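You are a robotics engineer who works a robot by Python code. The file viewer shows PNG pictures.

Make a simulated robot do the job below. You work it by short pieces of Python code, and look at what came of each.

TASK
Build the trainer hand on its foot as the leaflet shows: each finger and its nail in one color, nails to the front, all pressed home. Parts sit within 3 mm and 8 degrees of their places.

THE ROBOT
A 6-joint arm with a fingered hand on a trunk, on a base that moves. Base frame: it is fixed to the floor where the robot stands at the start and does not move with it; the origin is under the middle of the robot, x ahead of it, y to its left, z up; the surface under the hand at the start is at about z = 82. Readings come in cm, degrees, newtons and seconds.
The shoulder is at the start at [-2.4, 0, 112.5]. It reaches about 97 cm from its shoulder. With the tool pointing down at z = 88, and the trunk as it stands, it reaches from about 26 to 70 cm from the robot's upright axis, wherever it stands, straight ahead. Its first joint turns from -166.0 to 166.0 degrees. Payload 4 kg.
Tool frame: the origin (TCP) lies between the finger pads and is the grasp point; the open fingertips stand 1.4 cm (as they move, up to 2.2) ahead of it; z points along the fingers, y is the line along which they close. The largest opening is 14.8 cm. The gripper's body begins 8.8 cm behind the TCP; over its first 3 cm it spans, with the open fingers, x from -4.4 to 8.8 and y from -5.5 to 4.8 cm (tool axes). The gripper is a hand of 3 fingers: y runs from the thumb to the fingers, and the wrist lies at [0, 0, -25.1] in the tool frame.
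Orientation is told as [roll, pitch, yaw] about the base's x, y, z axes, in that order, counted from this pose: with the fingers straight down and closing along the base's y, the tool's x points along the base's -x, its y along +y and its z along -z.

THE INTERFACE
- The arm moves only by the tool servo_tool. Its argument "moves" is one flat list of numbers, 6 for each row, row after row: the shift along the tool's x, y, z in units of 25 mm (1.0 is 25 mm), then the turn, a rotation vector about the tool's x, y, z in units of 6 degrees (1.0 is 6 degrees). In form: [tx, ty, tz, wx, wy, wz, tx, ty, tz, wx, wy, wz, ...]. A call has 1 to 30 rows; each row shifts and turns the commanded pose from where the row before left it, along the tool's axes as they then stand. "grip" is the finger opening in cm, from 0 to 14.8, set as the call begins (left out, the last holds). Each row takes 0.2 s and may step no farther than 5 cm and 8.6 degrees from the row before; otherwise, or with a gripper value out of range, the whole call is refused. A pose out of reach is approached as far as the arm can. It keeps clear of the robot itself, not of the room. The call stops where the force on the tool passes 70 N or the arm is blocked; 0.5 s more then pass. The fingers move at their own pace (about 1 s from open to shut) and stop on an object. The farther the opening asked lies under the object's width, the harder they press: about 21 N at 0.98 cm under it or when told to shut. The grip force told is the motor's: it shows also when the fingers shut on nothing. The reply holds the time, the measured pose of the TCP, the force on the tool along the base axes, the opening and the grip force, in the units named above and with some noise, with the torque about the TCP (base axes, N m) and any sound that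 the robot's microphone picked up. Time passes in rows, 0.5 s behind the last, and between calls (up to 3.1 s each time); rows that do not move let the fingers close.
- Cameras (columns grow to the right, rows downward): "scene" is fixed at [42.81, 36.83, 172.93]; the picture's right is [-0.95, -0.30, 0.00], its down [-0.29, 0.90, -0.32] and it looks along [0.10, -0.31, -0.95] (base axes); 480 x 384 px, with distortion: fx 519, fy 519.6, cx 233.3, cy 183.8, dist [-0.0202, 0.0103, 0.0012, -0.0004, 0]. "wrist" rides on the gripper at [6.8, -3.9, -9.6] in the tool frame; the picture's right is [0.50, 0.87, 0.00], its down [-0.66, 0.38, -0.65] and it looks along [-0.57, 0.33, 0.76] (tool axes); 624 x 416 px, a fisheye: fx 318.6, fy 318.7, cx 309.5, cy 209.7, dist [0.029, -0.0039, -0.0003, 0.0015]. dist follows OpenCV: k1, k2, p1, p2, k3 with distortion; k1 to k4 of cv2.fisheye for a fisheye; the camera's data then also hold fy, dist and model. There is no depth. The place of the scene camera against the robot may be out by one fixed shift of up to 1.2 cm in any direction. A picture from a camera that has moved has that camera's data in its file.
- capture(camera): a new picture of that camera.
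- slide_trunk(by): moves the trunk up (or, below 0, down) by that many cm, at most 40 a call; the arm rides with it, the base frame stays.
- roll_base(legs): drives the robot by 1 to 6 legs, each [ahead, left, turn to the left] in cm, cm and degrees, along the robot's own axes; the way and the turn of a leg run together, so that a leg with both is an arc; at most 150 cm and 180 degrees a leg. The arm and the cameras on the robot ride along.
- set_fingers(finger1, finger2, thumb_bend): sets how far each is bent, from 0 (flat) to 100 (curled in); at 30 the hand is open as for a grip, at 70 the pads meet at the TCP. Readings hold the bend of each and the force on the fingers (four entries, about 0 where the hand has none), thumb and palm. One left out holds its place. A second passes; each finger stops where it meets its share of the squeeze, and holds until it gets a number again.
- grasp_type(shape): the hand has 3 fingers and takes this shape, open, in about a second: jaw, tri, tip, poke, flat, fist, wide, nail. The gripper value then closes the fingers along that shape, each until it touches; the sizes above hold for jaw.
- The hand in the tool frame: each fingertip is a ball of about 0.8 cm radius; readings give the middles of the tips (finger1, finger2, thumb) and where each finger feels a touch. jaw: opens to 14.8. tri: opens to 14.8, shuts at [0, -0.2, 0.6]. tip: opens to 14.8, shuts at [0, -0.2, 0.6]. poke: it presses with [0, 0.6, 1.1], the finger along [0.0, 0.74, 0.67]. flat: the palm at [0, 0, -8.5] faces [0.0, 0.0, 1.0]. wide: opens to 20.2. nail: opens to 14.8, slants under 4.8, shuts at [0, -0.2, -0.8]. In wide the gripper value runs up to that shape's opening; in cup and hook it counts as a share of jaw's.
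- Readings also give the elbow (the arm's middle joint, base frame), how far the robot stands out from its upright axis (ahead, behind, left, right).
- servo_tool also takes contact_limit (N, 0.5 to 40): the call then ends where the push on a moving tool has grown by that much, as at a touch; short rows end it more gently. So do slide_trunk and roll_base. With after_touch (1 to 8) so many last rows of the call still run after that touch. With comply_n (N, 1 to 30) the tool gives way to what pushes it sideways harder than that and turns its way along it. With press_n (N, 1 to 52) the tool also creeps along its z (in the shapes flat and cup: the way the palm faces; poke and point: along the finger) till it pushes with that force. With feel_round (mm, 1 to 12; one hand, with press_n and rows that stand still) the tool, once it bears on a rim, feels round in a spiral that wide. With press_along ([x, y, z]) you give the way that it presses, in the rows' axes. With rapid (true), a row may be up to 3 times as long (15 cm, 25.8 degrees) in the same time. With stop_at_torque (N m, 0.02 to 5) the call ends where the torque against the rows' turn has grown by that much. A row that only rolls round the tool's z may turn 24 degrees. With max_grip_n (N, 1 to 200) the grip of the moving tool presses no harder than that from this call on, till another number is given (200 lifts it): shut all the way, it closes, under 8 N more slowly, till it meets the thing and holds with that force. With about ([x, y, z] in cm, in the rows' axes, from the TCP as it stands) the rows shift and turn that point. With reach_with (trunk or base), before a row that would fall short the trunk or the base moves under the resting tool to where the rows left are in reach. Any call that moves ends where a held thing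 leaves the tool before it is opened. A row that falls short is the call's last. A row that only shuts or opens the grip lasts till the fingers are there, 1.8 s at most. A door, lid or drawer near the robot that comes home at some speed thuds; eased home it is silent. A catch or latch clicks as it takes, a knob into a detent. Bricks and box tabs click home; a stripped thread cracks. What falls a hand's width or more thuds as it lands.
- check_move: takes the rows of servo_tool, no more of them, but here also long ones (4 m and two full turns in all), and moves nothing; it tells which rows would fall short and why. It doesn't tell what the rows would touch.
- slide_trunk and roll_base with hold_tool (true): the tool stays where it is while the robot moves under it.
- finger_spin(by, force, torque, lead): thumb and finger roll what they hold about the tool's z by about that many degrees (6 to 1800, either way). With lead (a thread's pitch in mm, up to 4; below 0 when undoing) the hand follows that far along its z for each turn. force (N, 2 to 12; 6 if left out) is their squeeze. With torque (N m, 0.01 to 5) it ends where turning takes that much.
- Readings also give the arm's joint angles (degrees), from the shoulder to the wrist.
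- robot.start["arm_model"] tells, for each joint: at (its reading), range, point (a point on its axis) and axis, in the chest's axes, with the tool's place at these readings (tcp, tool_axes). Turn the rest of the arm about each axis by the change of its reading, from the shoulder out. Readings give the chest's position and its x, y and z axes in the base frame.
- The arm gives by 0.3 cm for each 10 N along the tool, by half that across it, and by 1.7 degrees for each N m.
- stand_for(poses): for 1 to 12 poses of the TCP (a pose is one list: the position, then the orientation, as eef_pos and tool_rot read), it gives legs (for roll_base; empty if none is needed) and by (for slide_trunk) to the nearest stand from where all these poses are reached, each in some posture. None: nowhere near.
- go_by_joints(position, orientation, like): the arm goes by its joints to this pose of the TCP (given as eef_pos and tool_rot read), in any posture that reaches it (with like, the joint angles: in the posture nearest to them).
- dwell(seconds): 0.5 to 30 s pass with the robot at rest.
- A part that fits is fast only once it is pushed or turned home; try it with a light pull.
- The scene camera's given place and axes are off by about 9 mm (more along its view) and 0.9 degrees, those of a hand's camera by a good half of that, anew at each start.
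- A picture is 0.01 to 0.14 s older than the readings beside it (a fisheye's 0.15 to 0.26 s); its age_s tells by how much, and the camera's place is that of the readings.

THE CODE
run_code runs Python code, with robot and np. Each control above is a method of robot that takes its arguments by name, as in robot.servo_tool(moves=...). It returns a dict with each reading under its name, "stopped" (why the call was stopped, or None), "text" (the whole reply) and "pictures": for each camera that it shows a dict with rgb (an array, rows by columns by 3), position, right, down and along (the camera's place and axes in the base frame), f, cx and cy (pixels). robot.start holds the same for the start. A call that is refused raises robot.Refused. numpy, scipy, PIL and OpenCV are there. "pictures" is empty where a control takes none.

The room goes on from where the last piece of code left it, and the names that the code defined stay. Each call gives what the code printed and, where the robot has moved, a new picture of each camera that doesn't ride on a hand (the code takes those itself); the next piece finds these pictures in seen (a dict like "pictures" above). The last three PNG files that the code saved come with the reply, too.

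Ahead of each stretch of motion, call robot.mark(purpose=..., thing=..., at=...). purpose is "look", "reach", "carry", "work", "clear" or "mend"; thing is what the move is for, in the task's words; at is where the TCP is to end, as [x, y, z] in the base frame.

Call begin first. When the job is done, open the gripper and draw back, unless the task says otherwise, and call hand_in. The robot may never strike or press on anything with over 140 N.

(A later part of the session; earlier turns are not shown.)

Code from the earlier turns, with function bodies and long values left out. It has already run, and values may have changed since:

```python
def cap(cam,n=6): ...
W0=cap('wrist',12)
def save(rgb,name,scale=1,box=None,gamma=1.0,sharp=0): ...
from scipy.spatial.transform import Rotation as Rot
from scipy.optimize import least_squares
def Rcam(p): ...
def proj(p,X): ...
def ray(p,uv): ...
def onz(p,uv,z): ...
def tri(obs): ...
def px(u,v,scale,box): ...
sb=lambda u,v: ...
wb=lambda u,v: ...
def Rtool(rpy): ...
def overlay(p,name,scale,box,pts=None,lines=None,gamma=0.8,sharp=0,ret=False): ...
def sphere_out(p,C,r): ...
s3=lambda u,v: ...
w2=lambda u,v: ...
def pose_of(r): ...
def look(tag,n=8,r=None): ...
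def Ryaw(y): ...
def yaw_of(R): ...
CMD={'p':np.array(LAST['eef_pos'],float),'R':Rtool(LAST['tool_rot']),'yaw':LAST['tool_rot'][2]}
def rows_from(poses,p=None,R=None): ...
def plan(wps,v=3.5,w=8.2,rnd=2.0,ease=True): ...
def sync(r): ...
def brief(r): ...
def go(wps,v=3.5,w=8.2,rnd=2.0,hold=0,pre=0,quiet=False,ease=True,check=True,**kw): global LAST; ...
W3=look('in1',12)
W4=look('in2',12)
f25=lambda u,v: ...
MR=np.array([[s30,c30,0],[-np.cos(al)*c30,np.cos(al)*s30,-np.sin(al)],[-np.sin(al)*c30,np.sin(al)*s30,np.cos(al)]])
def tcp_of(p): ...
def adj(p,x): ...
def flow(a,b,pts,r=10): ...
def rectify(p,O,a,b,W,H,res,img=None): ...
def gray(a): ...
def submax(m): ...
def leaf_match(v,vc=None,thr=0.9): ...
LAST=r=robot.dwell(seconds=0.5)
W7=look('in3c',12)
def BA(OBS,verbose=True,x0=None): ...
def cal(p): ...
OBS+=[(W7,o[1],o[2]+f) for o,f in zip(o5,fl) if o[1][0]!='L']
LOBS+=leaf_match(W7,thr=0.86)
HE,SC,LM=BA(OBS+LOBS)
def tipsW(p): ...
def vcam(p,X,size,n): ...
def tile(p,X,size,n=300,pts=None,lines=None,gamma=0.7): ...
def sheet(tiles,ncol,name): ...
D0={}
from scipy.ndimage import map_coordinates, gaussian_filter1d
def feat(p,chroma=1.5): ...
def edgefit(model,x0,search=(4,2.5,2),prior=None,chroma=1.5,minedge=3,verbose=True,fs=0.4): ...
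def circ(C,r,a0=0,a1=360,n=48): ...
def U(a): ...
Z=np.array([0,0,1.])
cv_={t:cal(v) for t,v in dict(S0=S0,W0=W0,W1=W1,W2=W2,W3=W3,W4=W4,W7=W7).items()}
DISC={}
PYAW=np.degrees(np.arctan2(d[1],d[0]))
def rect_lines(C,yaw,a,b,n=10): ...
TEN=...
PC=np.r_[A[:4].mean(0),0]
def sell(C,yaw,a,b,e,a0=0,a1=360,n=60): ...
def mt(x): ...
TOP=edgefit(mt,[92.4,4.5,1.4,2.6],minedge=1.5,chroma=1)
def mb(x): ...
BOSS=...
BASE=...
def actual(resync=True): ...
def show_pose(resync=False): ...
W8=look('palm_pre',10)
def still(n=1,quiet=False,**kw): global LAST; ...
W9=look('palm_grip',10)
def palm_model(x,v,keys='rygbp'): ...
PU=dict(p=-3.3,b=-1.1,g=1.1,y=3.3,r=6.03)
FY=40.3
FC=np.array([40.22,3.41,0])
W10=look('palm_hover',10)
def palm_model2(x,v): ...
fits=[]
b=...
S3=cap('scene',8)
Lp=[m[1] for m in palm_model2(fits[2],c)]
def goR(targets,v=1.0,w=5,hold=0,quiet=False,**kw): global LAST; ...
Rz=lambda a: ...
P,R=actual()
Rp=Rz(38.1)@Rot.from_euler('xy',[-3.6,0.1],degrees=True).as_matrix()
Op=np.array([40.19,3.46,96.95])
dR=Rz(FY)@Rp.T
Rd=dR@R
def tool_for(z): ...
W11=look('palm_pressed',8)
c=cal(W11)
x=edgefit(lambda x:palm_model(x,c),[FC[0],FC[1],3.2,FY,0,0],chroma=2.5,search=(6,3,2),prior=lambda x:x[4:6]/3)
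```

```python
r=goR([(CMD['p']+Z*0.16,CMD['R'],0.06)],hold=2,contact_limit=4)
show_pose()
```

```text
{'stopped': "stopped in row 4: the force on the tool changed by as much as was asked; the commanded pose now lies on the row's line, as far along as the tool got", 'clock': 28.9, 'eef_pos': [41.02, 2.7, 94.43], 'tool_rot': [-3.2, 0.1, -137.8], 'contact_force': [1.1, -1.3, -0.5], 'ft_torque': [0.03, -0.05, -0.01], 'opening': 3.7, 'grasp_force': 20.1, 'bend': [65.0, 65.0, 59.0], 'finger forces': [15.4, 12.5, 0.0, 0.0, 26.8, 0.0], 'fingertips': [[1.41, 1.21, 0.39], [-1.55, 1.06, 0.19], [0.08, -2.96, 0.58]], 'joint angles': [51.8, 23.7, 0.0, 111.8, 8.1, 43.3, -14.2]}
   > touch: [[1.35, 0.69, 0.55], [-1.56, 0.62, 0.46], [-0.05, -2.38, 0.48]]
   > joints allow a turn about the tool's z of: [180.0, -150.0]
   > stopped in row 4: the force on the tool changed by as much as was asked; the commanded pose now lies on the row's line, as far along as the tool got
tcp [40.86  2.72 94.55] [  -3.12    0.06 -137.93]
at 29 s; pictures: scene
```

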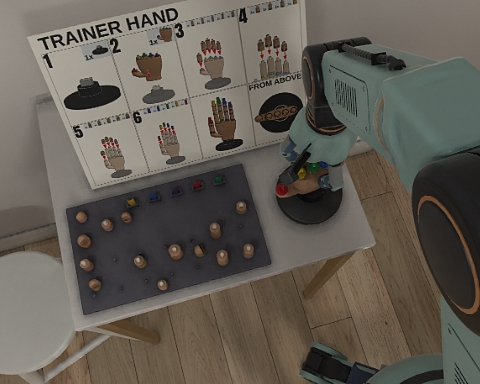

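```python
MAT=82.8
def sil(v,B,ax,r0,r1,h0,h1,n=14):
    """two silhouette lines of a cone frustum"""
    out=[]
    for sgn in (1,-1):
        Ls=[]
        for t in np.linspace(0,1,n):
            C=B+ax*(h0+(h1-h0)*t); r=r0+(r1-r0)*t; d=v['position']-C; d=d-ax*(d@ax); D=np.linalg.norm(d); d/=D; s=np.cross(ax,d); c=min(r/D,.99)
            Ls.append(C+r*(c*d+sgn*np.sqrt(1-c*c)*s))
        out.append(np.array(Ls))
    return out
def arc(v,C,ax,r,a0,a1,n=20):
    """arc, angle 0 = toward the camera"""
    d=v['position']-C; d=d-ax*(d@ax); d/=np.linalg.norm(d); s=np.cross(ax,d); t=np.radians(np.linspace(a0,a1,n))
    return C+r*(np.outer(np.cos(t),d)+np.outer(np.sin(t),s))
def seg_lines(v,B,ax,r0,r1,H,ph=0.72,pr=0.3):
    return [arc(v,B,ax,r0,-65,65)]+sil(v,B,ax,r0,r1,0.4,H-0.3)+[arc(v,B+ax*H,ax,r1-0.06,100,135,8),arc(v,B+ax*H,ax,r1-0.06,225,260,8),arc(v,B+ax*(H+ph),ax,pr,90,270,14)]
cv_['W8']=cal(W8); cv_['S3']=cal(S3)
vis=dict(y1='W0 W1 W3 W4 W7 S0',g1='W0 W1 W3 W4 W7 W8 S0',b1='W0 W1 W3 W4 W8 S0',r1='W0 W1 W2 W3 W4 S0',p1='W2 S0 W1',g2='W0 W1 W3 W4 S0',y2='W0 W1 W2 W3 S0',b2='W2 W3 W4 S0',p2='W1 W2 W3 S0')
SEG={}
for k,vs in vis.items():
    X=LM[k]
    x=edgefit(lambda x:[(cv_[t],l) for t in vs.split() for l in seg_lines(cv_[t],np.array([x[0],x[1],MAT]),Z,x[2],x[3],x[4])],[X[0],X[1],.9,.85,X[2]-MAT-0.65],search=(2.5,2,1.5),verbose=False,prior=lambda x:(x[2]-x[3]-0.05)*10)
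    SEG[k]=x; print(k,x)
def segl(k,v): x=SEG[k]; return seg_lines(cal(v),np.array([x[0],x[1],MAT]),Z,*x[2:5])
def segc(k): x=SEG[k]; return np.array([x[0],x[1],MAT+x[4]/2+.3])
sheet([tile(v,segc(k),6,375,lines=segl(k,v) if i else None) for i in (0,1) for k,v in (('g1',W9),('y1',W9),('b1',W9),('r1',W3))]+[tile(v,segc(k),6,375,lines=segl(k,v)) for k,v in (('g2',W4),('y2',W3),('b2',W4),('p2',W3))],4,'a.png')
```

```text
y1 [53.88 15.83  0.85  0.89  4.44]
g1 [51.13 20.01  0.84  0.95  4.78]
b1 [47.32 17.51  0.76  0.88  4.44]
r1 [59.18 21.43  0.92  1.03  3.74]
p1 [73.15 28.14  0.8   0.79  2.93]
g2 [50.89 10.36  0.83  0.86  3.  ]
y2 [64.57 24.79  0.82  0.84  2.67]
b2 [72.77 20.43  0.82  0.81  2.18]
p2 [59.58 27.25  0.76  0.79  2.02]
at 29 s; pictures: a.png
```

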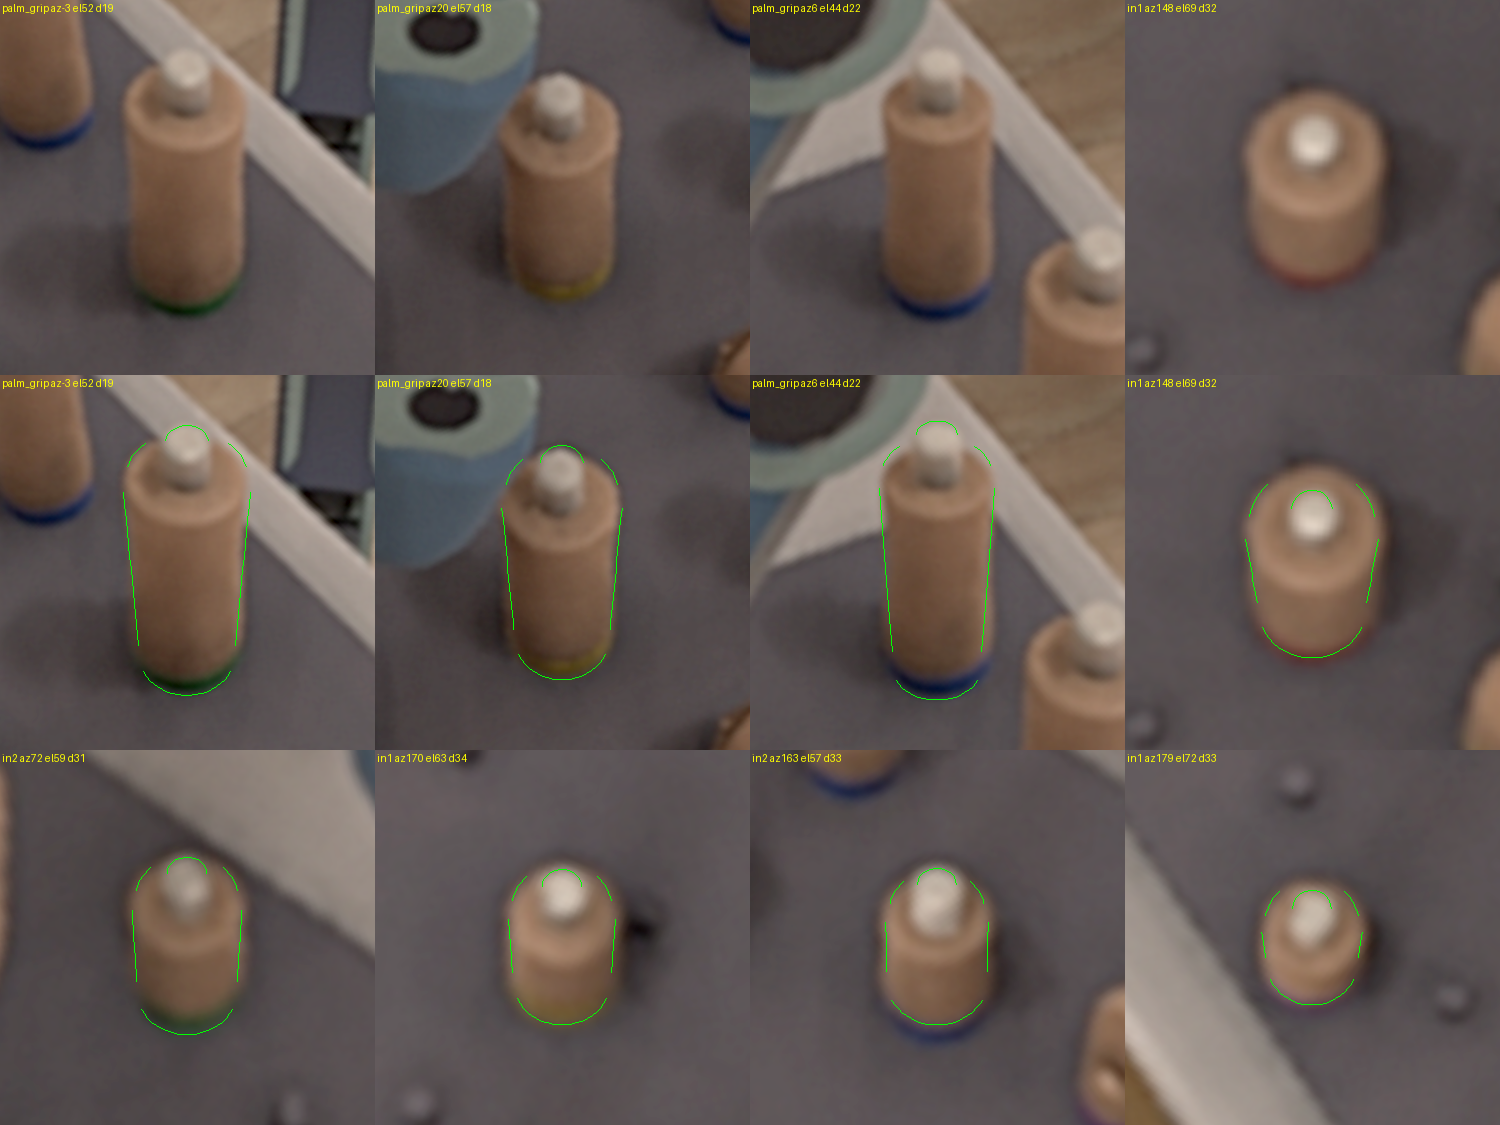

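```python
def to_tool(p,X): P,R=tcp_of(p); return (np.array(X)-P)@R
def ray_tool(p,uv):
    c=adj(p,HE); P,R=tcp_of(p); return R.T@(c['position']-P),R.T@ray(c,uv)
for v,dots in ((W0,((260,356),(219,569))),(W3,((360,400),(186,572))),(W7,((454,440),(234,567))),(W8,((490,451),(270,566))),(W9,((559,472),(338,566))),(W11,((553,474),(325,570)))):
    o=[]
    for d in dots:
        O,D=ray_tool(v,f25(*d)); X=O+D*(1.0-O[0])/D[0]; o.append([-X[1],X[2]])
    print(v['tag'],'tip r,z',-v['read']['fingertips'][2][1],v['read']['fingertips'][2][2],'joints',np.array(o).ravel())
# finger 2 seen from the front: widths
for v,pts in ((W8,dict(tipL=(730,720),tipR=(831,720),j2L=(738,790),j2R=(823,790),midL=(736,860),midR=(826,860),j1L=(732,935),j1R=(832,935))),):
    for k,uv in pts.items():
        O,D=ray_tool(v,f25(*uv)); print(k,O,D)
O,D=ray_tool(W8,f25(781,720)); print(O)
```

```text
start tip r,z 8.17 0.68 joints [ 7.85 -2.1   6.64 -5.17]
in1 tip r,z 6.25 0.57 joints [ 6.41 -2.1   6.91 -5.36]
in3c tip r,z 4.54 0.64 joints [ 5.13 -2.09  6.52 -5.07]
palm_pre tip r,z 3.9 0.59 joints [ 4.67 -2.01  6.21 -4.89]
palm_grip tip r,z 2.67 0.64 joints [ 3.77 -1.86  5.6  -4.55]
palm_pressed tip r,z 2.96 0.58 joints [ 3.83 -1.94  5.7  -4.66]
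tipL [ 7.5  -4.3  -9.65] [-0.74  0.35  0.57]
tipR [ 7.5  -4.3  -9.65] [-0.68  0.46  0.57]
j2L [ 7.5  -4.3  -9.65] [-0.77  0.39  0.5 ]
j2R [ 7.5  -4.3  -9.65] [-0.72  0.48  0.5 ]
midL [ 7.5  -4.3  -9.65] [-0.81  0.41  0.42]
midR [ 7.5  -4.3  -9.65] [-0.76  0.5   0.42]
j1L [ 7.5  -4.3  -9.65] [-0.84  0.42  0.34]
j1R [ 7.5  -4.3  -9.65] [-0.78  0.52  0.34]
[ 7.5  -4.3  -9.65]
at 29 s; pictures: none, as the robot has not moved
```

```python
def finger_pts(P,yaw,opening,R=None):
    r=opening/2+0.8; R=Ryaw(yaw) if R is None else R
    j2=(np.interp(r,[.8,1.7,2.67,3.9,4.54,6.25,8.17],[2.35,3.05,3.77,4.67,5.13,6.41,7.85]),-1.8); j1=(np.interp(r,[.8,1.7,2.67,3.9,4.54,6.25],[4.6,5.1,5.6,6.2,6.5,6.9]),-4.4)
    ch=np.array([(r,.6),j2,j1,(3.4,-9.5)]); S=np.concatenate([np.linspace(ch[i],ch[i+1],10) for i in range(3)])
    return np.concatenate([np.stack([S[:,0]*np.cos(a),S[:,0]*np.sin(a),S[:,1]],1) for a in np.radians([30,150,270])])@R.T+P
def clear(P,yaw,opening,obs,rad=0.9):
    Q=finger_pts(np.array(P,float),yaw,opening); best=(9,None)
    for k,(x,y,r,z1) in obs.items():
        d=np.hypot(np.maximum(np.hypot(Q[:,0]-x,Q[:,1]-y)-r,0),np.maximum(Q[:,2]-z1,0)).min()-rad
        if d<best[0]: best=(round(float(d),2),k)
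    return best
ONMAT={k:(LM[k][0],LM[k][1],.95,LM[k][2]) for k in vis}
ONMAT.update({k:(v[0],v[1],.95,86.1) for k,v in D0.items()})
def others(k): return {j:v for j,v in ONMAT.items() if j!=k}
YA=FY-150; YB=FY-90
for k in vis:
    Pk=np.array([LM[k][0],LM[k][1],LM[k][2]-0.6-1.0+0.6])
    print(k,[(y,clear(Pk,y,3.4,others(k))) for y in (YA,YB)])
robot.mark(purpose='clear',thing='palm',at=[40.9,2.8,100.5])
actual()
r=goR([(CMD['p'],CMD['R']),(CMD['p'],CMD['R']),(CMD['p'],CMD['R'])],grip=6.2,quiet=True)
Gp=np.array([72.95,28.2,85.9])
robot.mark(purpose='reach',thing='purple lower finger piece',at=Gp.tolist())
p0=CMD['p'].copy()
r=goR([(p0+Z*2,CMD['R'],1.0),(np.array([p0[0],p0[1],100.3]),Ryaw(CMD['yaw']),2.0)],quiet=True)
r=go([(np.array([46,7,101.]),-133),(Gp+Z*6,YA),(Gp,YA)],v=4,rnd=3,grip=3.5,hold=2)
show_pose()
Wp=look('p1_pre',10)
overlay(cal(Wp),'a.png',2.5,(0,0,624,416),tipsW(Wp),segl('p1',Wp))
sheet([tile(Wp,segc('p1'),6,900)],1,'b.png')
```

```text
y1 [(-109.7, (0.58, 'y3')), (-49.7, (0.38, 'g1'))]
g1 [(-109.7, (0.61, 'y1')), (-49.7, (-0.38, 'b1'))]
b1 [(-109.7, (-0.62, 'g1')), (-49.7, (1.48, 'y1'))]
r1 [(-109.7, (0.87, 'y3')), (-49.7, (-0.22, 'y3'))]
p1 [(-109.7, (-0.16, 'g3')), (-49.7, (0.12, 'g3'))]
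g2 [(-109.7, (0.79, 'y1')), (-49.7, (1.86, 'b1'))]
y2 [(-109.7, (0.7, 'p2')), (-49.7, (0.5, 'r1'))]
b2 [(-109.7, (-0.15, 'r3')), (-49.7, (-0.9, 'p3'))]
p2 [(-109.7, (0.06, 'r1')), (-49.7, (0.02, 'y2'))]
{'stopped': None, 'clock': 34.9, 'eef_pos': [73.13, 28.33, 85.88], 'tool_rot': [0.1, -0.1, -109.9], 'contact_force': [0.0, -0.8, 0.1], 'ft_torque': [-0.03, -0.01, 0.0], 'opening': 3.49, 'grasp_force': 0.1, 'bend': [61.0, 60.0, 60.0], 'finger forces': [0.0, 0.0, 0.0, 0.1, 0.0, 0.1], 'fingertips': [[2.19, 1.29, 0.63], [-2.29, 1.35, 0.62], [0.02, -2.53, 0.59]], 'joint angles': [6.8, 44.2, 0.0, 83.3, 1.1, 44.9, 8.1]}
   > mean force: [-0.16, 0.16, -0.08]
   > joints allow a turn about the tool's z of: [160.0, -180.0]
tcp [72.94 28.26 85.98] [   0.09   -0.04 -109.86]
at 35 s; pictures: scene, a.png, b.png
```

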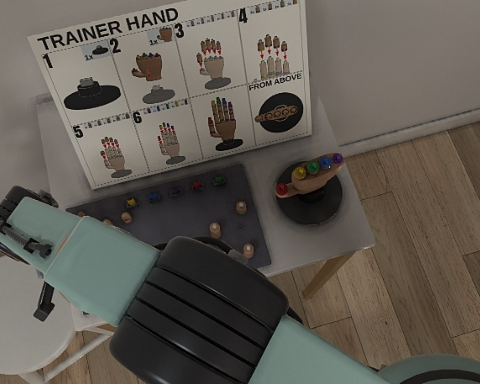

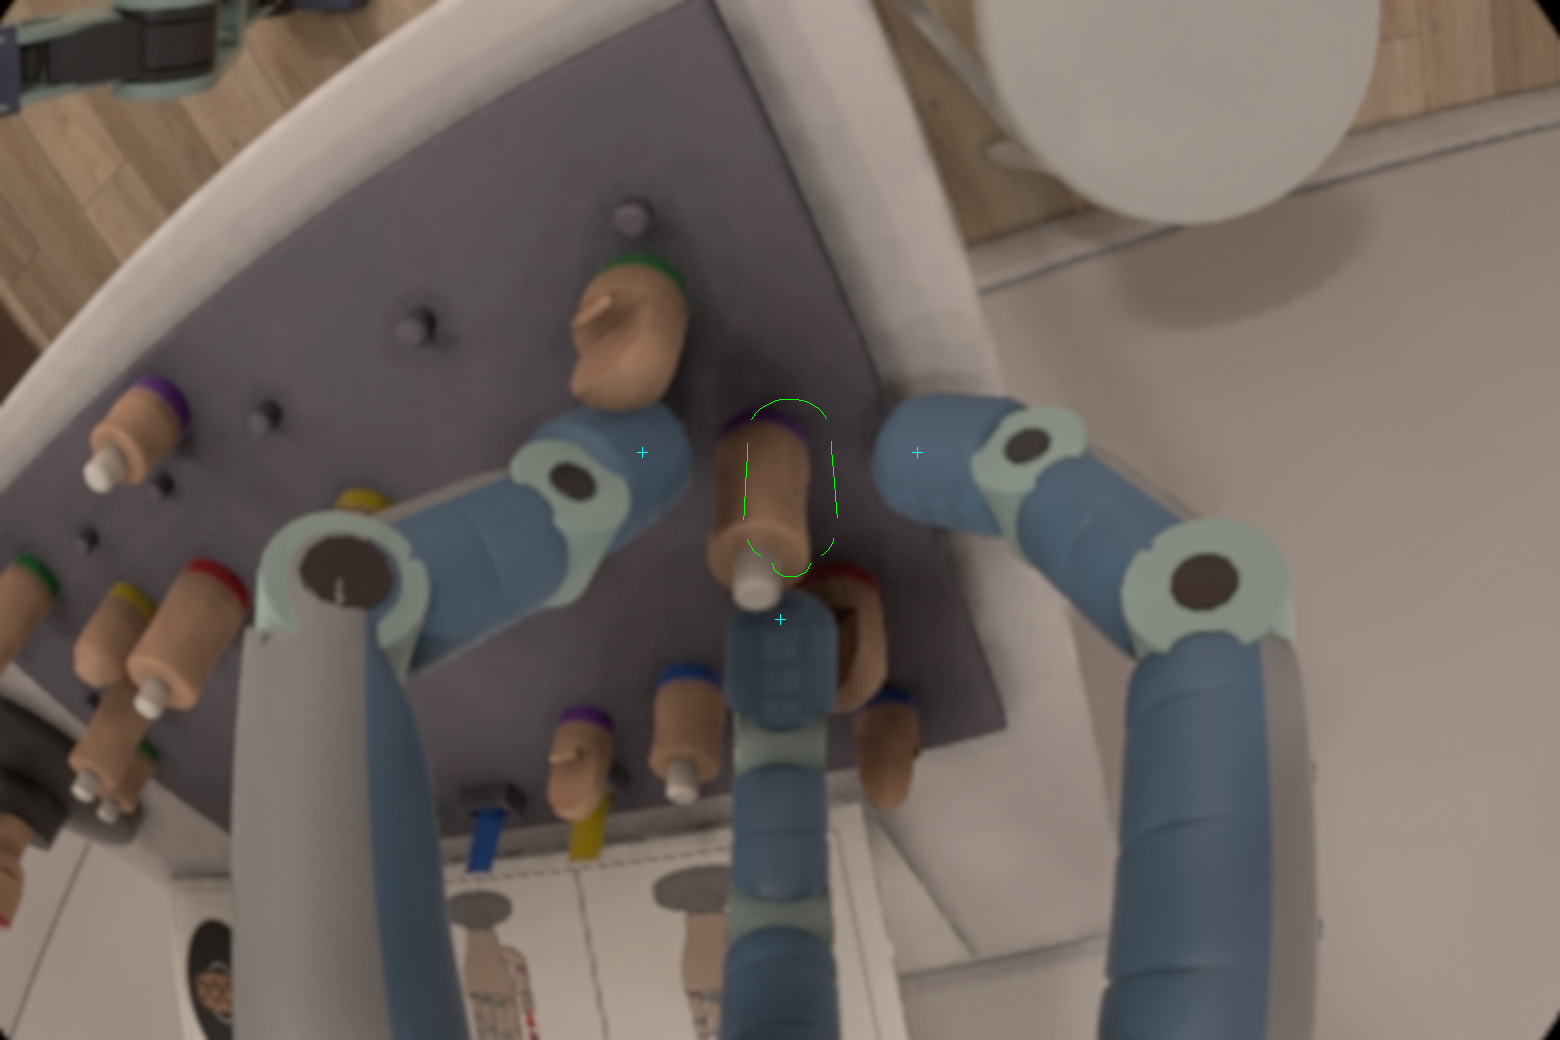

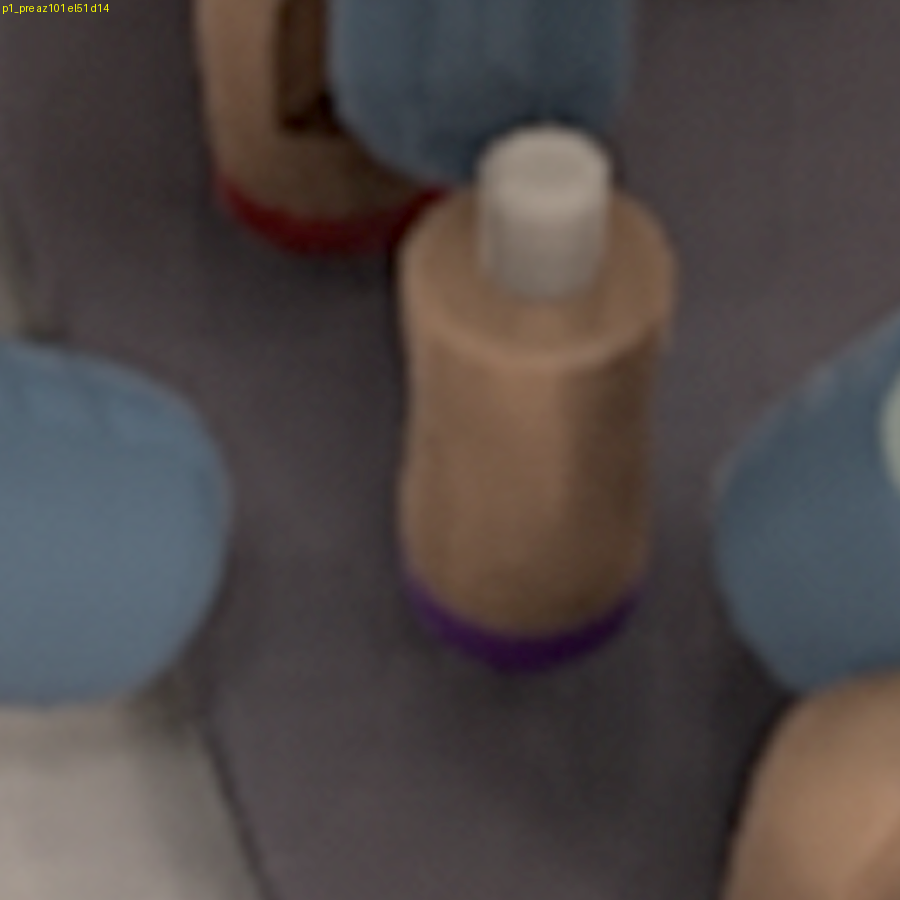

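```python
def seg_model(v,B,ax,s):
    """s: r0,r1,H,ph,pr,hr"""
    r0,r1,H,ph,pr,hr=s
    o=[arc(v,B+ax*hr,ax,r0,-60,60,20),arc(v,B,ax,r0-0.04,-45,45,12)]
    o+=sil(v,B,ax,r0,r0,hr+0.1,hr+0.45,6)
    o+=[arc(v,B+ax*(H-0.03),ax,r1,80,125,10),arc(v,B+ax*(H-0.03),ax,r1,235,280,10)]
    o+=sil(v,B,ax,pr,pr,H+0.35,H+ph-0.12,6)+[arc(v,B+ax*(H+ph-0.03),ax,pr-0.02,100,260,16)]
    return o
def fit_standing(views,xy,s0,fix=False,search=(5,3,2),verbose=True):
    cs=[cal(v) for v in views]; s0=np.array(s0,float)
    sd=np.array([.05,.05,.3,.05,.02,.03])*(0.05 if fix else 1)
    x=edgefit(lambda x:[(c,l) for c in cs for l in seg_model(c,np.array([x[0],x[1],MAT]),Z,x[2:])],np.r_[xy,s0],search=search,chroma=2.5,minedge=2,prior=lambda x:(x[2:]-s0)/sd*0.4,verbose=verbose)
    return x[:2],x[2:]
c=cal(Wp); f9=lambda u,v:None
q=vcam(Wp,segc('p1'),6,900)
b=onz(q,(525,670),MAT); d=(c['position']-b)[:2]; xy=b[:2]-d/np.linalg.norm(d)*0.8; print(xy)
rr=ray(q,(545,165)); t=((xy-q['position'][:2])@rr[:2])/(rr[:2]@rr[:2]); print('peg top',q['position']+rr*t)
rr=ray(q,(540,275)); t=((xy-q['position'][:2])@rr[:2])/(rr[:2]@rr[:2]); print('top',q['position']+rr*t)
xy,s=fit_standing([Wp],xy,[.85,.8,3.3,.85,.36,.35])
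sheet([tile(Wp,segc('p1'),6,750,lines=seg_model(c,np.r_[xy,MAT],Z,s)),tile(Wp,D0['g3'],5,750)],2,'a.png')
```

```text
[72.61 27.84]
peg top [72.65 27.85 86.98]
top [72.64 27.85 86.05]
fit [72.71 27.47  0.91  0.87  2.93  0.86  0.39  0.07] n 98 med|e| 0.16
at 35 s; pictures: a.png
```

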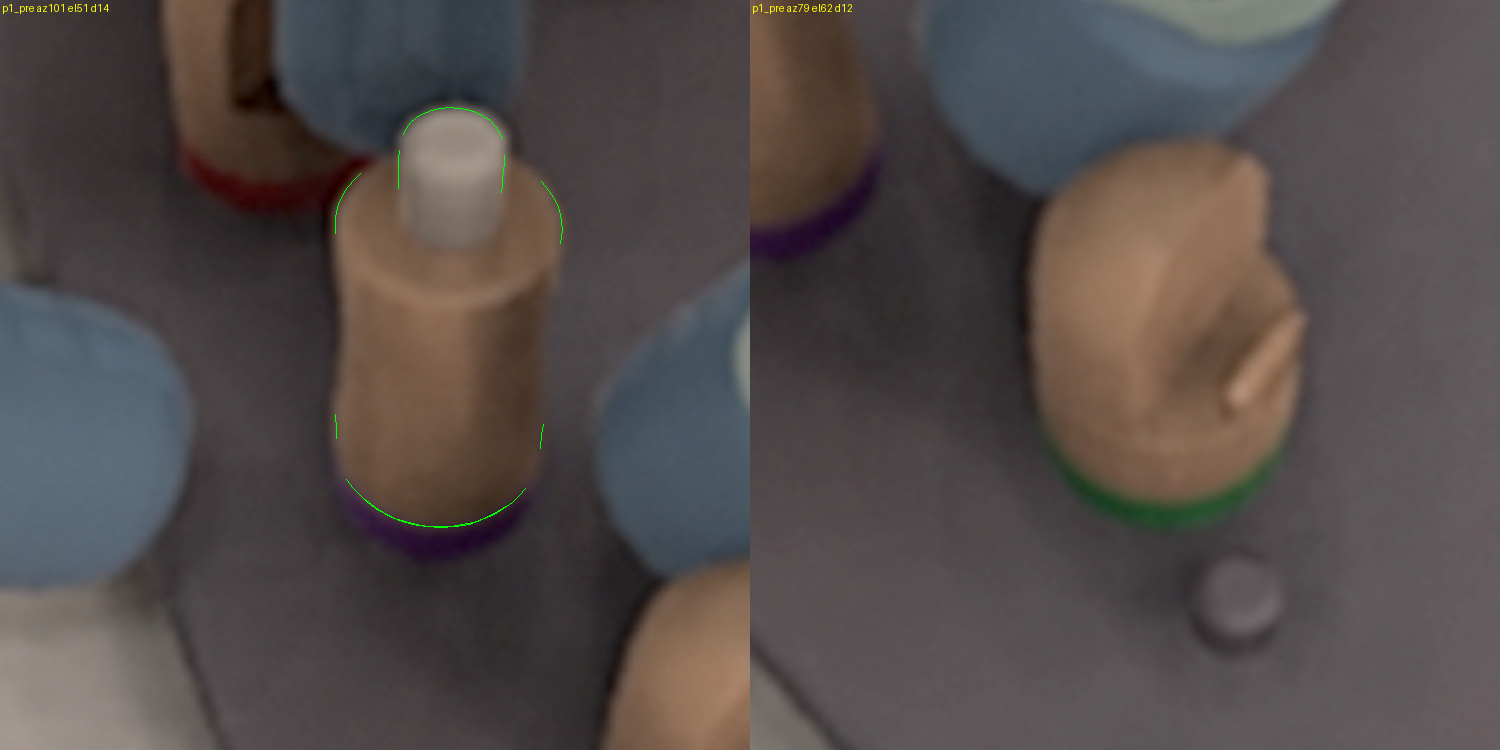

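```python
RING=dict(p=(62,22,72),b=(18,35,90),g=(22,72,28),y=(120,98,18),r=(105,18,18))
def fmap(p,key):
    kk='_m'+key
    if kk not in p:
        a=p['rgb'].astype(np.float32); wr=p['model']=='fisheye'
        grey=np.array([84,74,73.]) if wr else np.array([80,78,80.]); skin=np.array([140,97,68.])
        if key=='skin': p[kk]=(a[...,0]/grey[0]-a[...,2]/grey[2])*80
        elif key=='white': p[kk]=a[...,2]-0.8*np.abs(a[...,0]/grey[0]-a[...,2]/grey[2])*80
        elif key=='lum': p[kk]=a.mean(2)
        elif key=='dark': p[kk]=-a.mean(2)
        else:
            M=np.linalg.inv(np.array([skin,grey,RING[key[-1]]],float).T); m=a@M[2]*60
            if key[-1] in 'b': m=a@(M[2]*.5-M[0]*.25)*60
            p[kk]=-m if key[0]=='-' else m
    return p[kk]
def efit(model,x0,search=(4,2.5,2),prior=None,minedge=2,verbose=True,fs=0.4,cov=False):
    """model(x)-> list of (view, pts, inside ref point, feature key or None [,weight])"""
    x=np.array(x0,float)
    for sr in search:
        tg=[]
        for it in model(x):
            v,Pn,ref,key=it[:4]; uv=proj(v,Pn); t=np.gradient(uv,axis=0); t/=np.linalg.norm(t,axis=1,keepdims=True)+1e-9; n=np.stack([t[:,1],-t[:,0]],1)
            if ((uv-proj(v,ref))*n).sum()<0: n=-n
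            s=np.arange(-sr-1.5,sr+1.51,0.25); Q=uv[:,None,:]+s[None,:,None]*n[:,None,:]
            if key is None:
                F=feat(v,2.0); prof=np.stack([map_coordinates(F[...,c],[Q[...,1],Q[...,0]],order=1,mode='nearest') for c in range(3)],-1)
                g=np.linalg.norm(gaussian_filter1d(prof,2.5,axis=1,order=1,mode='nearest'),axis=2)*4/1.5
            else:
                prof=map_coordinates(fmap(v,key),[Q[...,1],Q[...,0]],order=1,mode='nearest'); g=-gaussian_filter1d(prof,2.5,axis=1,order=1,mode='nearest')*4
            g=gaussian_filter1d(g,0.8,axis=0,mode='nearest')
            gw=g*np.exp(-.5*(s/(1.3*sr))**2); gw[:,:6]=-9; gw[:,-6:]=-9; j=gw.argmax(1); I=np.arange(len(j))
            for _ in range(3): j=np.clip(j+np.where(g[I,np.minimum(j+1,len(s)-1)]>g[I,j],1,np.where(g[I,np.maximum(j-1,0)]>g[I,j],-1,0)),1,len(s)-2)
            a,b,c=g[I,j-1],g[I,j],g[I,j+1]; off=s[j]+.25*np.clip(.5*(a-c)/(a-2*b+c-1e-9),-1,1)
            H,Wd=v['rgb'].shape[:2]; w=((b>minedge)&(b>=a)&(b>=c)&(uv[:,0]>3)&(uv[:,0]<Wd-4)&(uv[:,1]>3)&(uv[:,1]<H-4))*np.clip(b/(2.5*minedge),0,1)
            if len(it)>4: w=w*it[4]
            tg.append((uv+off[:,None]*n,n,w))
        def res(x):
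            o=[((proj(it[0],it[1])-e)*n).sum(1)*w for it,(e,n,w) in zip(model(x),tg)]
            if prior is not None: o.append(np.atleast_1d(prior(x)))
            return np.concatenate(o)
        npr=len(np.atleast_1d(prior(x))) if prior is not None else 0
        def rres(x):
            r=res(x); m=len(r)-npr; r[:m]=np.sign(r[:m])*fs*np.sqrt(np.log1p((r[:m]/fs)**2)); return r
        s=least_squares(rres,x); x=s.x
    r=res(x); r=r[:len(r)-npr]; nz=r[r!=0]
    if verbose: print('fit',x,'n %d/%d'%(len(nz),len(r)),'med|e| %.2f'%np.median(np.abs(nz)))
    return x
def seg_model(v,B,ax,s,col,standing=True):
    r0,r1,H,ph,pr,hr=s; mid=B+ax*H/2
    o=[(v,arc(v,B+ax*hr,ax,r0,-60,60,20),mid+ax,'-'+col)]
    if standing: o.append((v,arc(v,B+ax*0.02,ax,r0-0.02,-50,50,14),mid+ax,col))
    o+=[(v,l,mid,'skin') for l in sil(v,B,ax,r0,r0,hr+0.12,hr+0.45,6)]
    o+=[(v,arc(v,B+ax*(H-0.04),ax,r1,a,b,10),B+ax*H,'skin') for a,b in ((78,125),(235,282))]
    o+=[(v,l,B+ax*(H+.5),'white') for l in sil(v,B,ax,pr,pr,H+0.15,H+ph-0.12,7)]+[(v,arc(v,B+ax*(H+ph-0.05),ax,pr-0.02,100,260,16),B+ax*(H+ph-.1),'lum'),(v,arc(v,B+ax*H,ax,pr,-60,60,8),B+ax*(H+.4),'white',0.5)]
    return o
lines=lambda m:[it[1] for it in m]
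def fit_standing(views,col,xy,s0,sd=(.05,.05,.3,.05,.02,.05),search=(5,3,2),verbose=True):
    cs=[cal(v) for v in views]; s0=np.array(s0,float); sd=np.array(sd)
    x=efit(lambda x:[l for c in cs for l in seg_model(c,np.array([x[0],x[1],MAT]),Z,x[2:],col)],np.r_[xy,s0],search=search,prior=lambda x:(x[2:]-s0)/sd*0.4,verbose=verbose)
    return x[:2],x[2:]
xy,s=fit_standing([Wp],'p',[72.64,27.85],[.87,.83,3.25,.88,.38,.38],search=(3,2,2))
t1=tile(Wp,segc('p1'),6,750,lines=lines(seg_model(cal(Wp),np.r_[xy,MAT],Z,s,'p')))
xy2,s2=fit_standing([W8],'g',LM['g1'][:2],[.97,.92,4.6,.88,.38,.38],search=(4,2,2))
sheet([t1,tile(W8,segc('g1'),6,750,lines=lines(seg_model(cal(W8),np.r_[xy2,MAT],Z,s2,'g')))],2,'a.png')
```

```text
fit [72.66 27.8   0.87  0.83  3.31  0.83  0.37  0.52] n 103/104 med|e| 0.20
fit [51.01 20.    0.97  0.91  4.58  0.8   0.33  0.54] n 102/104 med|e| 0.23
at 35 s; pictures: a.png
```

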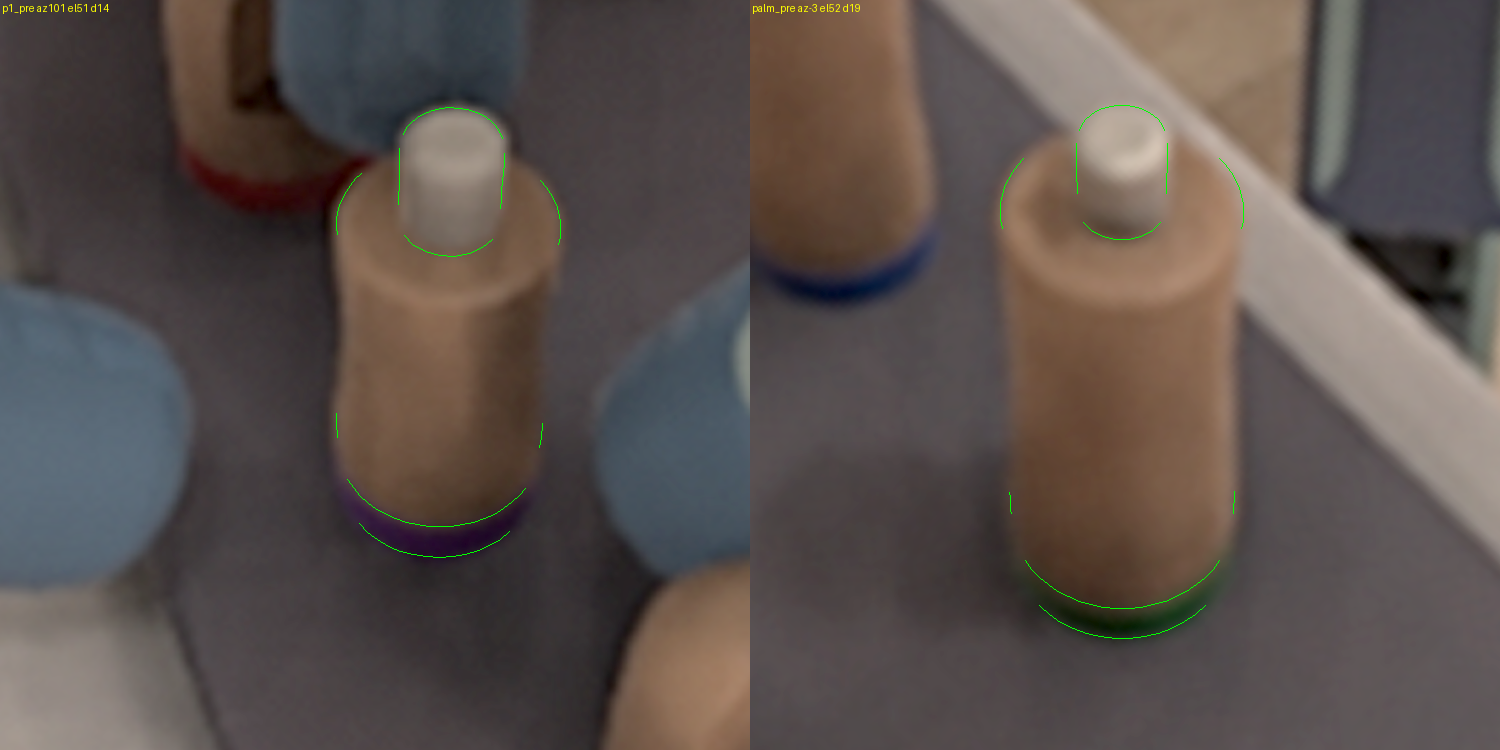

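```python
SH={'p1':s}
actual()
r=goR([(np.r_[xy,85.75],Ryaw(YA))],quiet=True)
r=still(1,grip=0,max_grip_n=10)
r=still(2)
P,R=show_pose()
Wg=look('p1_grip',10)
def fit_held(v,col,s,x0=None,B0=None,search=(5,3,2),zsd=0.1,verbose=True,extra=None):
    """returns bottom point, axis (picture's world frame)"""
    c=cal(v)
    def unpack(x):
        ax=np.array([np.tan(np.radians(x[3])),np.tan(np.radians(x[4])),1]); ax/=np.linalg.norm(ax); return x[:3]-ax*(s[2]-1),ax
    x0=np.r_[B0+Z*(s[2]-1),0,0]
    x=efit(lambda x:seg_model(c,*unpack(x),s,col,False),x0,search=search,prior=lambda x:np.r_[(x[:2]-x0[:2])/0.3,(x[2]-x0[2])/zsd,x[3:]/6]*0.5,verbose=verbose)
    return unpack(x)
B,ax=fit_held(Wg,'p',s,B0=np.r_[P[:2],MAT],zsd=0.03)
print('in tool',to_tool(Wg,B),R.T@ax)
overlay(cal(Wg),'a.png',5,(200,100,420,320),tipsW(Wg),lines(seg_model(cal(Wg),B,ax,s,'p')),sharp=1)
```

```text
{'stopped': None, 'clock': 36.9, 'eef_pos': [72.63, 27.71, 85.58], 'tool_rot': [-0.2, 0.2, -109.5], 'contact_force': [-0.5, 0.1, -0.3], 'ft_torque': [-0.01, -0.01, -0.04], 'opening': 1.26, 'grasp_force': 6.9, 'bend': [66.0, 68.0, 66.0], 'finger forces': [3.5, 3.5, 0.0, 0.0, 3.5, 0.1], 'fingertips': [[1.44, 0.71, 0.66], [-0.95, 0.63, 0.62], [0.02, -1.48, 0.56]], 'joint angles': [7.5, 44.1, 0.0, 84.0, 1.7, 44.4, 6.7]}
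   > mean force: [0.04, -0.07, 0.09]
   > touch: [[0.89, 0.55, 0.63], [-0.47, 0.26, 0.65], [0.06, -0.86, 0.59]]
   > joints allow a turn about the tool's z of: [160.0, -180.0]
{'stopped': None, 'clock': 37.4, 'eef_pos': [72.64, 27.72, 85.58], 'tool_rot': [-0.2, 0.2, -109.5], 'contact_force': [-0.7, -0.6, -0.4], 'ft_torque': [-0.01, -0.01, -0.02], 'opening': 1.17, 'grasp_force': 7.1, 'bend': [66.0, 68.0, 66.0], 'finger forces': [6.6, 5.9, 0.1, 0.0, 6.5, 0.0], 'fingertips': [[1.28, 0.78, 0.62], [-0.95, 0.63, 0.62], [0.02, -1.48, 0.56]], 'joint angles': [7.5, 44.1, 0.0, 84.0, 1.7, 44.4, 6.7]}
   > mean force: [-0.1, -0.36, 0.12]
   > touch: [[0.92, 0.55, 0.65], [-0.54, 0.31, 0.61], [0.03, -0.76, 0.63]]
   > joints allow a turn about the tool's z of: [160.0, -180.0]
tcp [72.6  27.76 85.59] [  -0.07    0.26 -109.49]
fit [72.72 27.78 85.09  0.02  0.19] n 89/90 med|e| 0.16
in tool [0.03 0.12 2.81] [ 0.01 -0.   -1.  ]
at 37 s; pictures: scene, a.png
```

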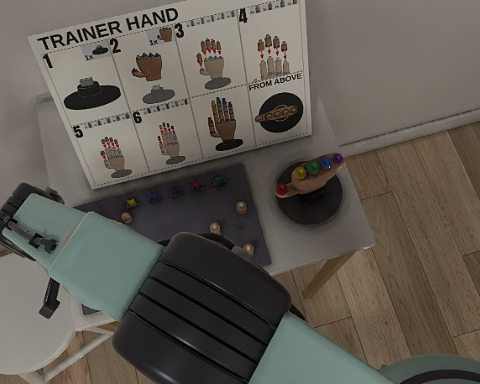

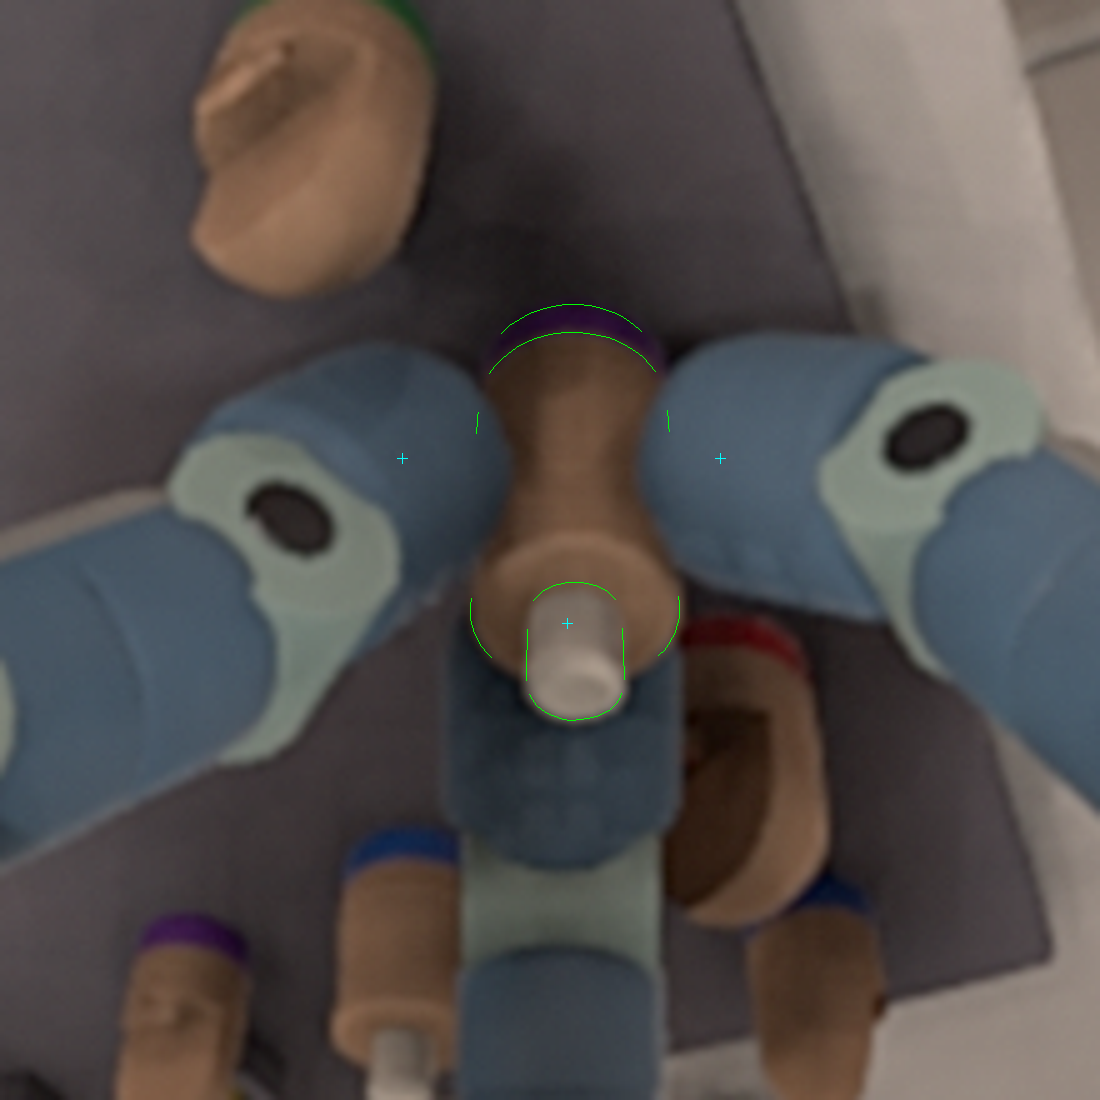

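```python
import inspect,time
for v in (W8,W10,W11,Wp):
    o=leaf_match(v,thr=0.86); print(v['tag'],len(o)); LOBS+=o
OBS+=[(Wp,k,f25(*uv)) for k,uv in dict(matNL=(1006,727),p2=(99,476),r1=(149,704),b2=(682,793),p1=(757,592),y1=(84,789)).items()]
OBS+=[(W8,k,f25(*uv)) for k,uv in dict(g1=(279,343),b1=(292,490),g2=(601,561),r1=(513,3)).items() if k!='r1']
OBS+=[(W10,'matNR',f25(1178,152)),(W11,'matNR',f25(1231,213))]
def BA(OBS,verbose=True,sv=(.06,.07)):
    names=sorted({o[1] for o in OBS if sum(q[1]==o[1] for q in OBS)>1}); OBS=[o for o in OBS if o[1] in names]; vs=[]
    for o in OBS:
        if not any(o[0] is v for v in vs): vs.append(o[0])
    X0=np.array([tri([(cal(o[0]),o[2]) for o in OBS if o[1]==n])[0] for n in names])
    lite=lambda v:{k:v[k] for k in ('position','right','down','along','f','fy','cx','cy','dist','model')}
    grp=[(lite(v),[names.index(o[1]) for o in OBS if o[0] is v],np.array([o[2] for o in OBS if o[0] is v]),np.array([0.3 if o[1][0]=='L' else (o[3] if len(o)>3 else 0.5) for o in OBS if o[0] is v])) for v in vs]
    nv=len(vs); sg=[np.array([.4,.4,.4,1.2,1.2,1.2]) if v.get('loose') else (np.repeat(sv,3) if v['model']=='fisheye' else np.full(6,1e-4)) for v in vs]
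    Lix=[i for i,n in enumerate(names) if n[0]=='L']; Mix=[i for i,n in enumerate(names) if n[:3]=='mat']; Pix=[i for i,n in enumerate(names) if n[:3]=='pin']
    def res(x):
        X=x[12+6*nv:].reshape(-1,3); out=[]
        for j,(v,ix,uv,s) in enumerate(grp):
            q=adj(v,x[:6] if v['model']=='fisheye' else x[6:12]); q=adj(q,x[12+6*j:18+6*j]*sg[j])
            e=((proj(q,X[ix])-uv)/s[:,None]).ravel(); out.append(np.sign(e)*1.5*np.sqrt(np.log1p((e/1.5)**2)))
        out.append(x[:6]/[.4,.4,.4,.5,.5,.5]); out.append(x[6:12]/[1.,1.,1.3,.8,.8,.8]); out.append(x[12:12+6*nv])
        Y=X[Lix]-X[Lix].mean(0); n=np.linalg.svd(Y,full_matrices=False)[2][2]; n=n*np.sign(n[2]); out.append(Y@n/0.02)
        for ix in (Mix,Pix):
            if ix: out.append((X[ix,2]-X[ix,2].mean())/0.03)
        return np.concatenate(out)
    s=least_squares(res,np.r_[HE,SC,np.concatenate([v.get('dv',np.zeros(6))/g*(v['model']=='fisheye') for v,g in zip(vs,sg)]),X0.ravel()],max_nfev=40)
    x=s.x; rr=res(x); i=0; cov=np.linalg.inv(s.jac.T@s.jac)
    print('he',x[:6],'+-',np.sqrt(np.diag(cov))[:6],'tool',MR.T@x[:3],'sc',x[6:12],'cost',s.cost)
    for j,(v,ix,uv,sd) in enumerate(grp):
        e=rr[i:i+2*len(ix)].reshape(-1,2)*sd[:,None]; i+=2*len(ix); V=vs[j]; V['dv']=x[12+6*j:18+6*j]*sg[j]
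        if verbose and 'read' in V: print(V.get('tag','scene'),len(ix),'rms',np.sqrt((e**2).mean()).round(2),'world dv',Rcam(V).T@V['dv'][:3],V['dv'][3:],'read-pic',np.array(V['read']['eef_pos'])-tcp_of(V)[0])
    return x[:6],x[6:12],dict(zip(names,x[12+6*nv:].reshape(-1,3)))
t=time.time(); HE,SC,LM=BA(OBS+LOBS); print(time.time()-t)
for k,v in LM.items():
    if k[0]!='L': print(k,v)
```

```text
palm_pre 4
palm_hover 4
palm_pressed 3
p1_pre 0
he [-0.05 -0.55 -0.5   0.1   0.32  0.17] +- [0.04 0.24 0.28 0.05 0.08 0.07] tool [ 0.62 -0.41 -0.02] sc [ 0.28 -0.69  1.05 -0.64  0.79  0.05] cost 98.5376373957817
start 41 rms 0.27 world dv [ 0.04 -0.02  0.  ] [ 0.02 -0.02 -0.  ] read-pic [-0.05 -0.03 -0.1 ]
stop 44 rms 0.29 world dv [ 0.04  0.06 -0.02] [ 0.04 -0.04 -0.02] read-pic [ 0.02  0.06 -0.07]
base 18 rms 0.29 world dv [-0.09 -0.08  0.08] [-0.07  0.08  0.03] read-pic [-0.04 -0.12 -0.03]
in1 33 rms 0.27 world dv [0.14 0.05 0.01] [-0.06 -0.14  0.15] read-pic [ 0.11 -0.02  0.12]
in2 28 rms 0.3 world dv [-0.19 -0.05  0.08] [-0.04 -0.88  0.95] read-pic [ 0.04 -0.07  0.09]
in3 19 rms 0.14 world dv [-0.29  0.21  0.07] [-0.06 -1.37  1.64] read-pic [-0.   -0.   -0.03]
in3c 18 rms 0.26 world dv [ 0.   -0.03 -0.05] [ 0.01  0.01 -0.04] read-pic [-0.01  0.01 -0.01]
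p1_pre 6 rms 0.23 world dv [ 0.08  0.02 -0.09] [-0.03 -0.04  0.03] read-pic [ 0.19  0.07 -0.1 ]
palm_pre 7 rms 0.18 world dv [-0.02 -0.01  0.09] [0.07 0.01 0.01] read-pic [-0.06  0.05  0.09]
palm_hover 5 rms 0.26 world dv [-0.09 -0.01  0.07] [ 0.    0.02 -0.06] read-pic [-0.18  0.06  0.09]
palm_pressed 4 rms 0.12 world dv [ 0.04  0.06 -0.08] [-0.05 -0.    0.04] read-pic [ 0.17 -0.02 -0.12]
4.868846893310547
b1 [47.34 17.49 87.89]
b2 [72.13 20.57 86.34]
g1 [51.13 19.95 88.31]
g2 [50.94 10.39 86.31]
matFL [70.54 35.79 82.98]
matFR [43.01 17.75 82.98]
matNL [81.06 19.75 82.99]
matNR [53.57  1.77 82.97]
p1 [72.67 28.13 87.05]
p2 [59.38 27.19 85.66]
pin1 [50.1  13.25 83.32]
pin2 [54.88 22.43 83.31]
pin3 [58.69 24.88 83.31]
pin4 [62.49 27.38 83.31]
pin5 [66.27 29.86 83.32]
pin6 [68.96 25.61 83.31]
pin7 [70.11 32.36 83.32]
r1 [59.11 21.37 87.13]
tenon [40.33  3.41 87.63]
y1 [53.85 15.77 87.69]
y2 [64.44 24.74 86.07]
at 37 s; pictures: none, as the robot has not moved
```

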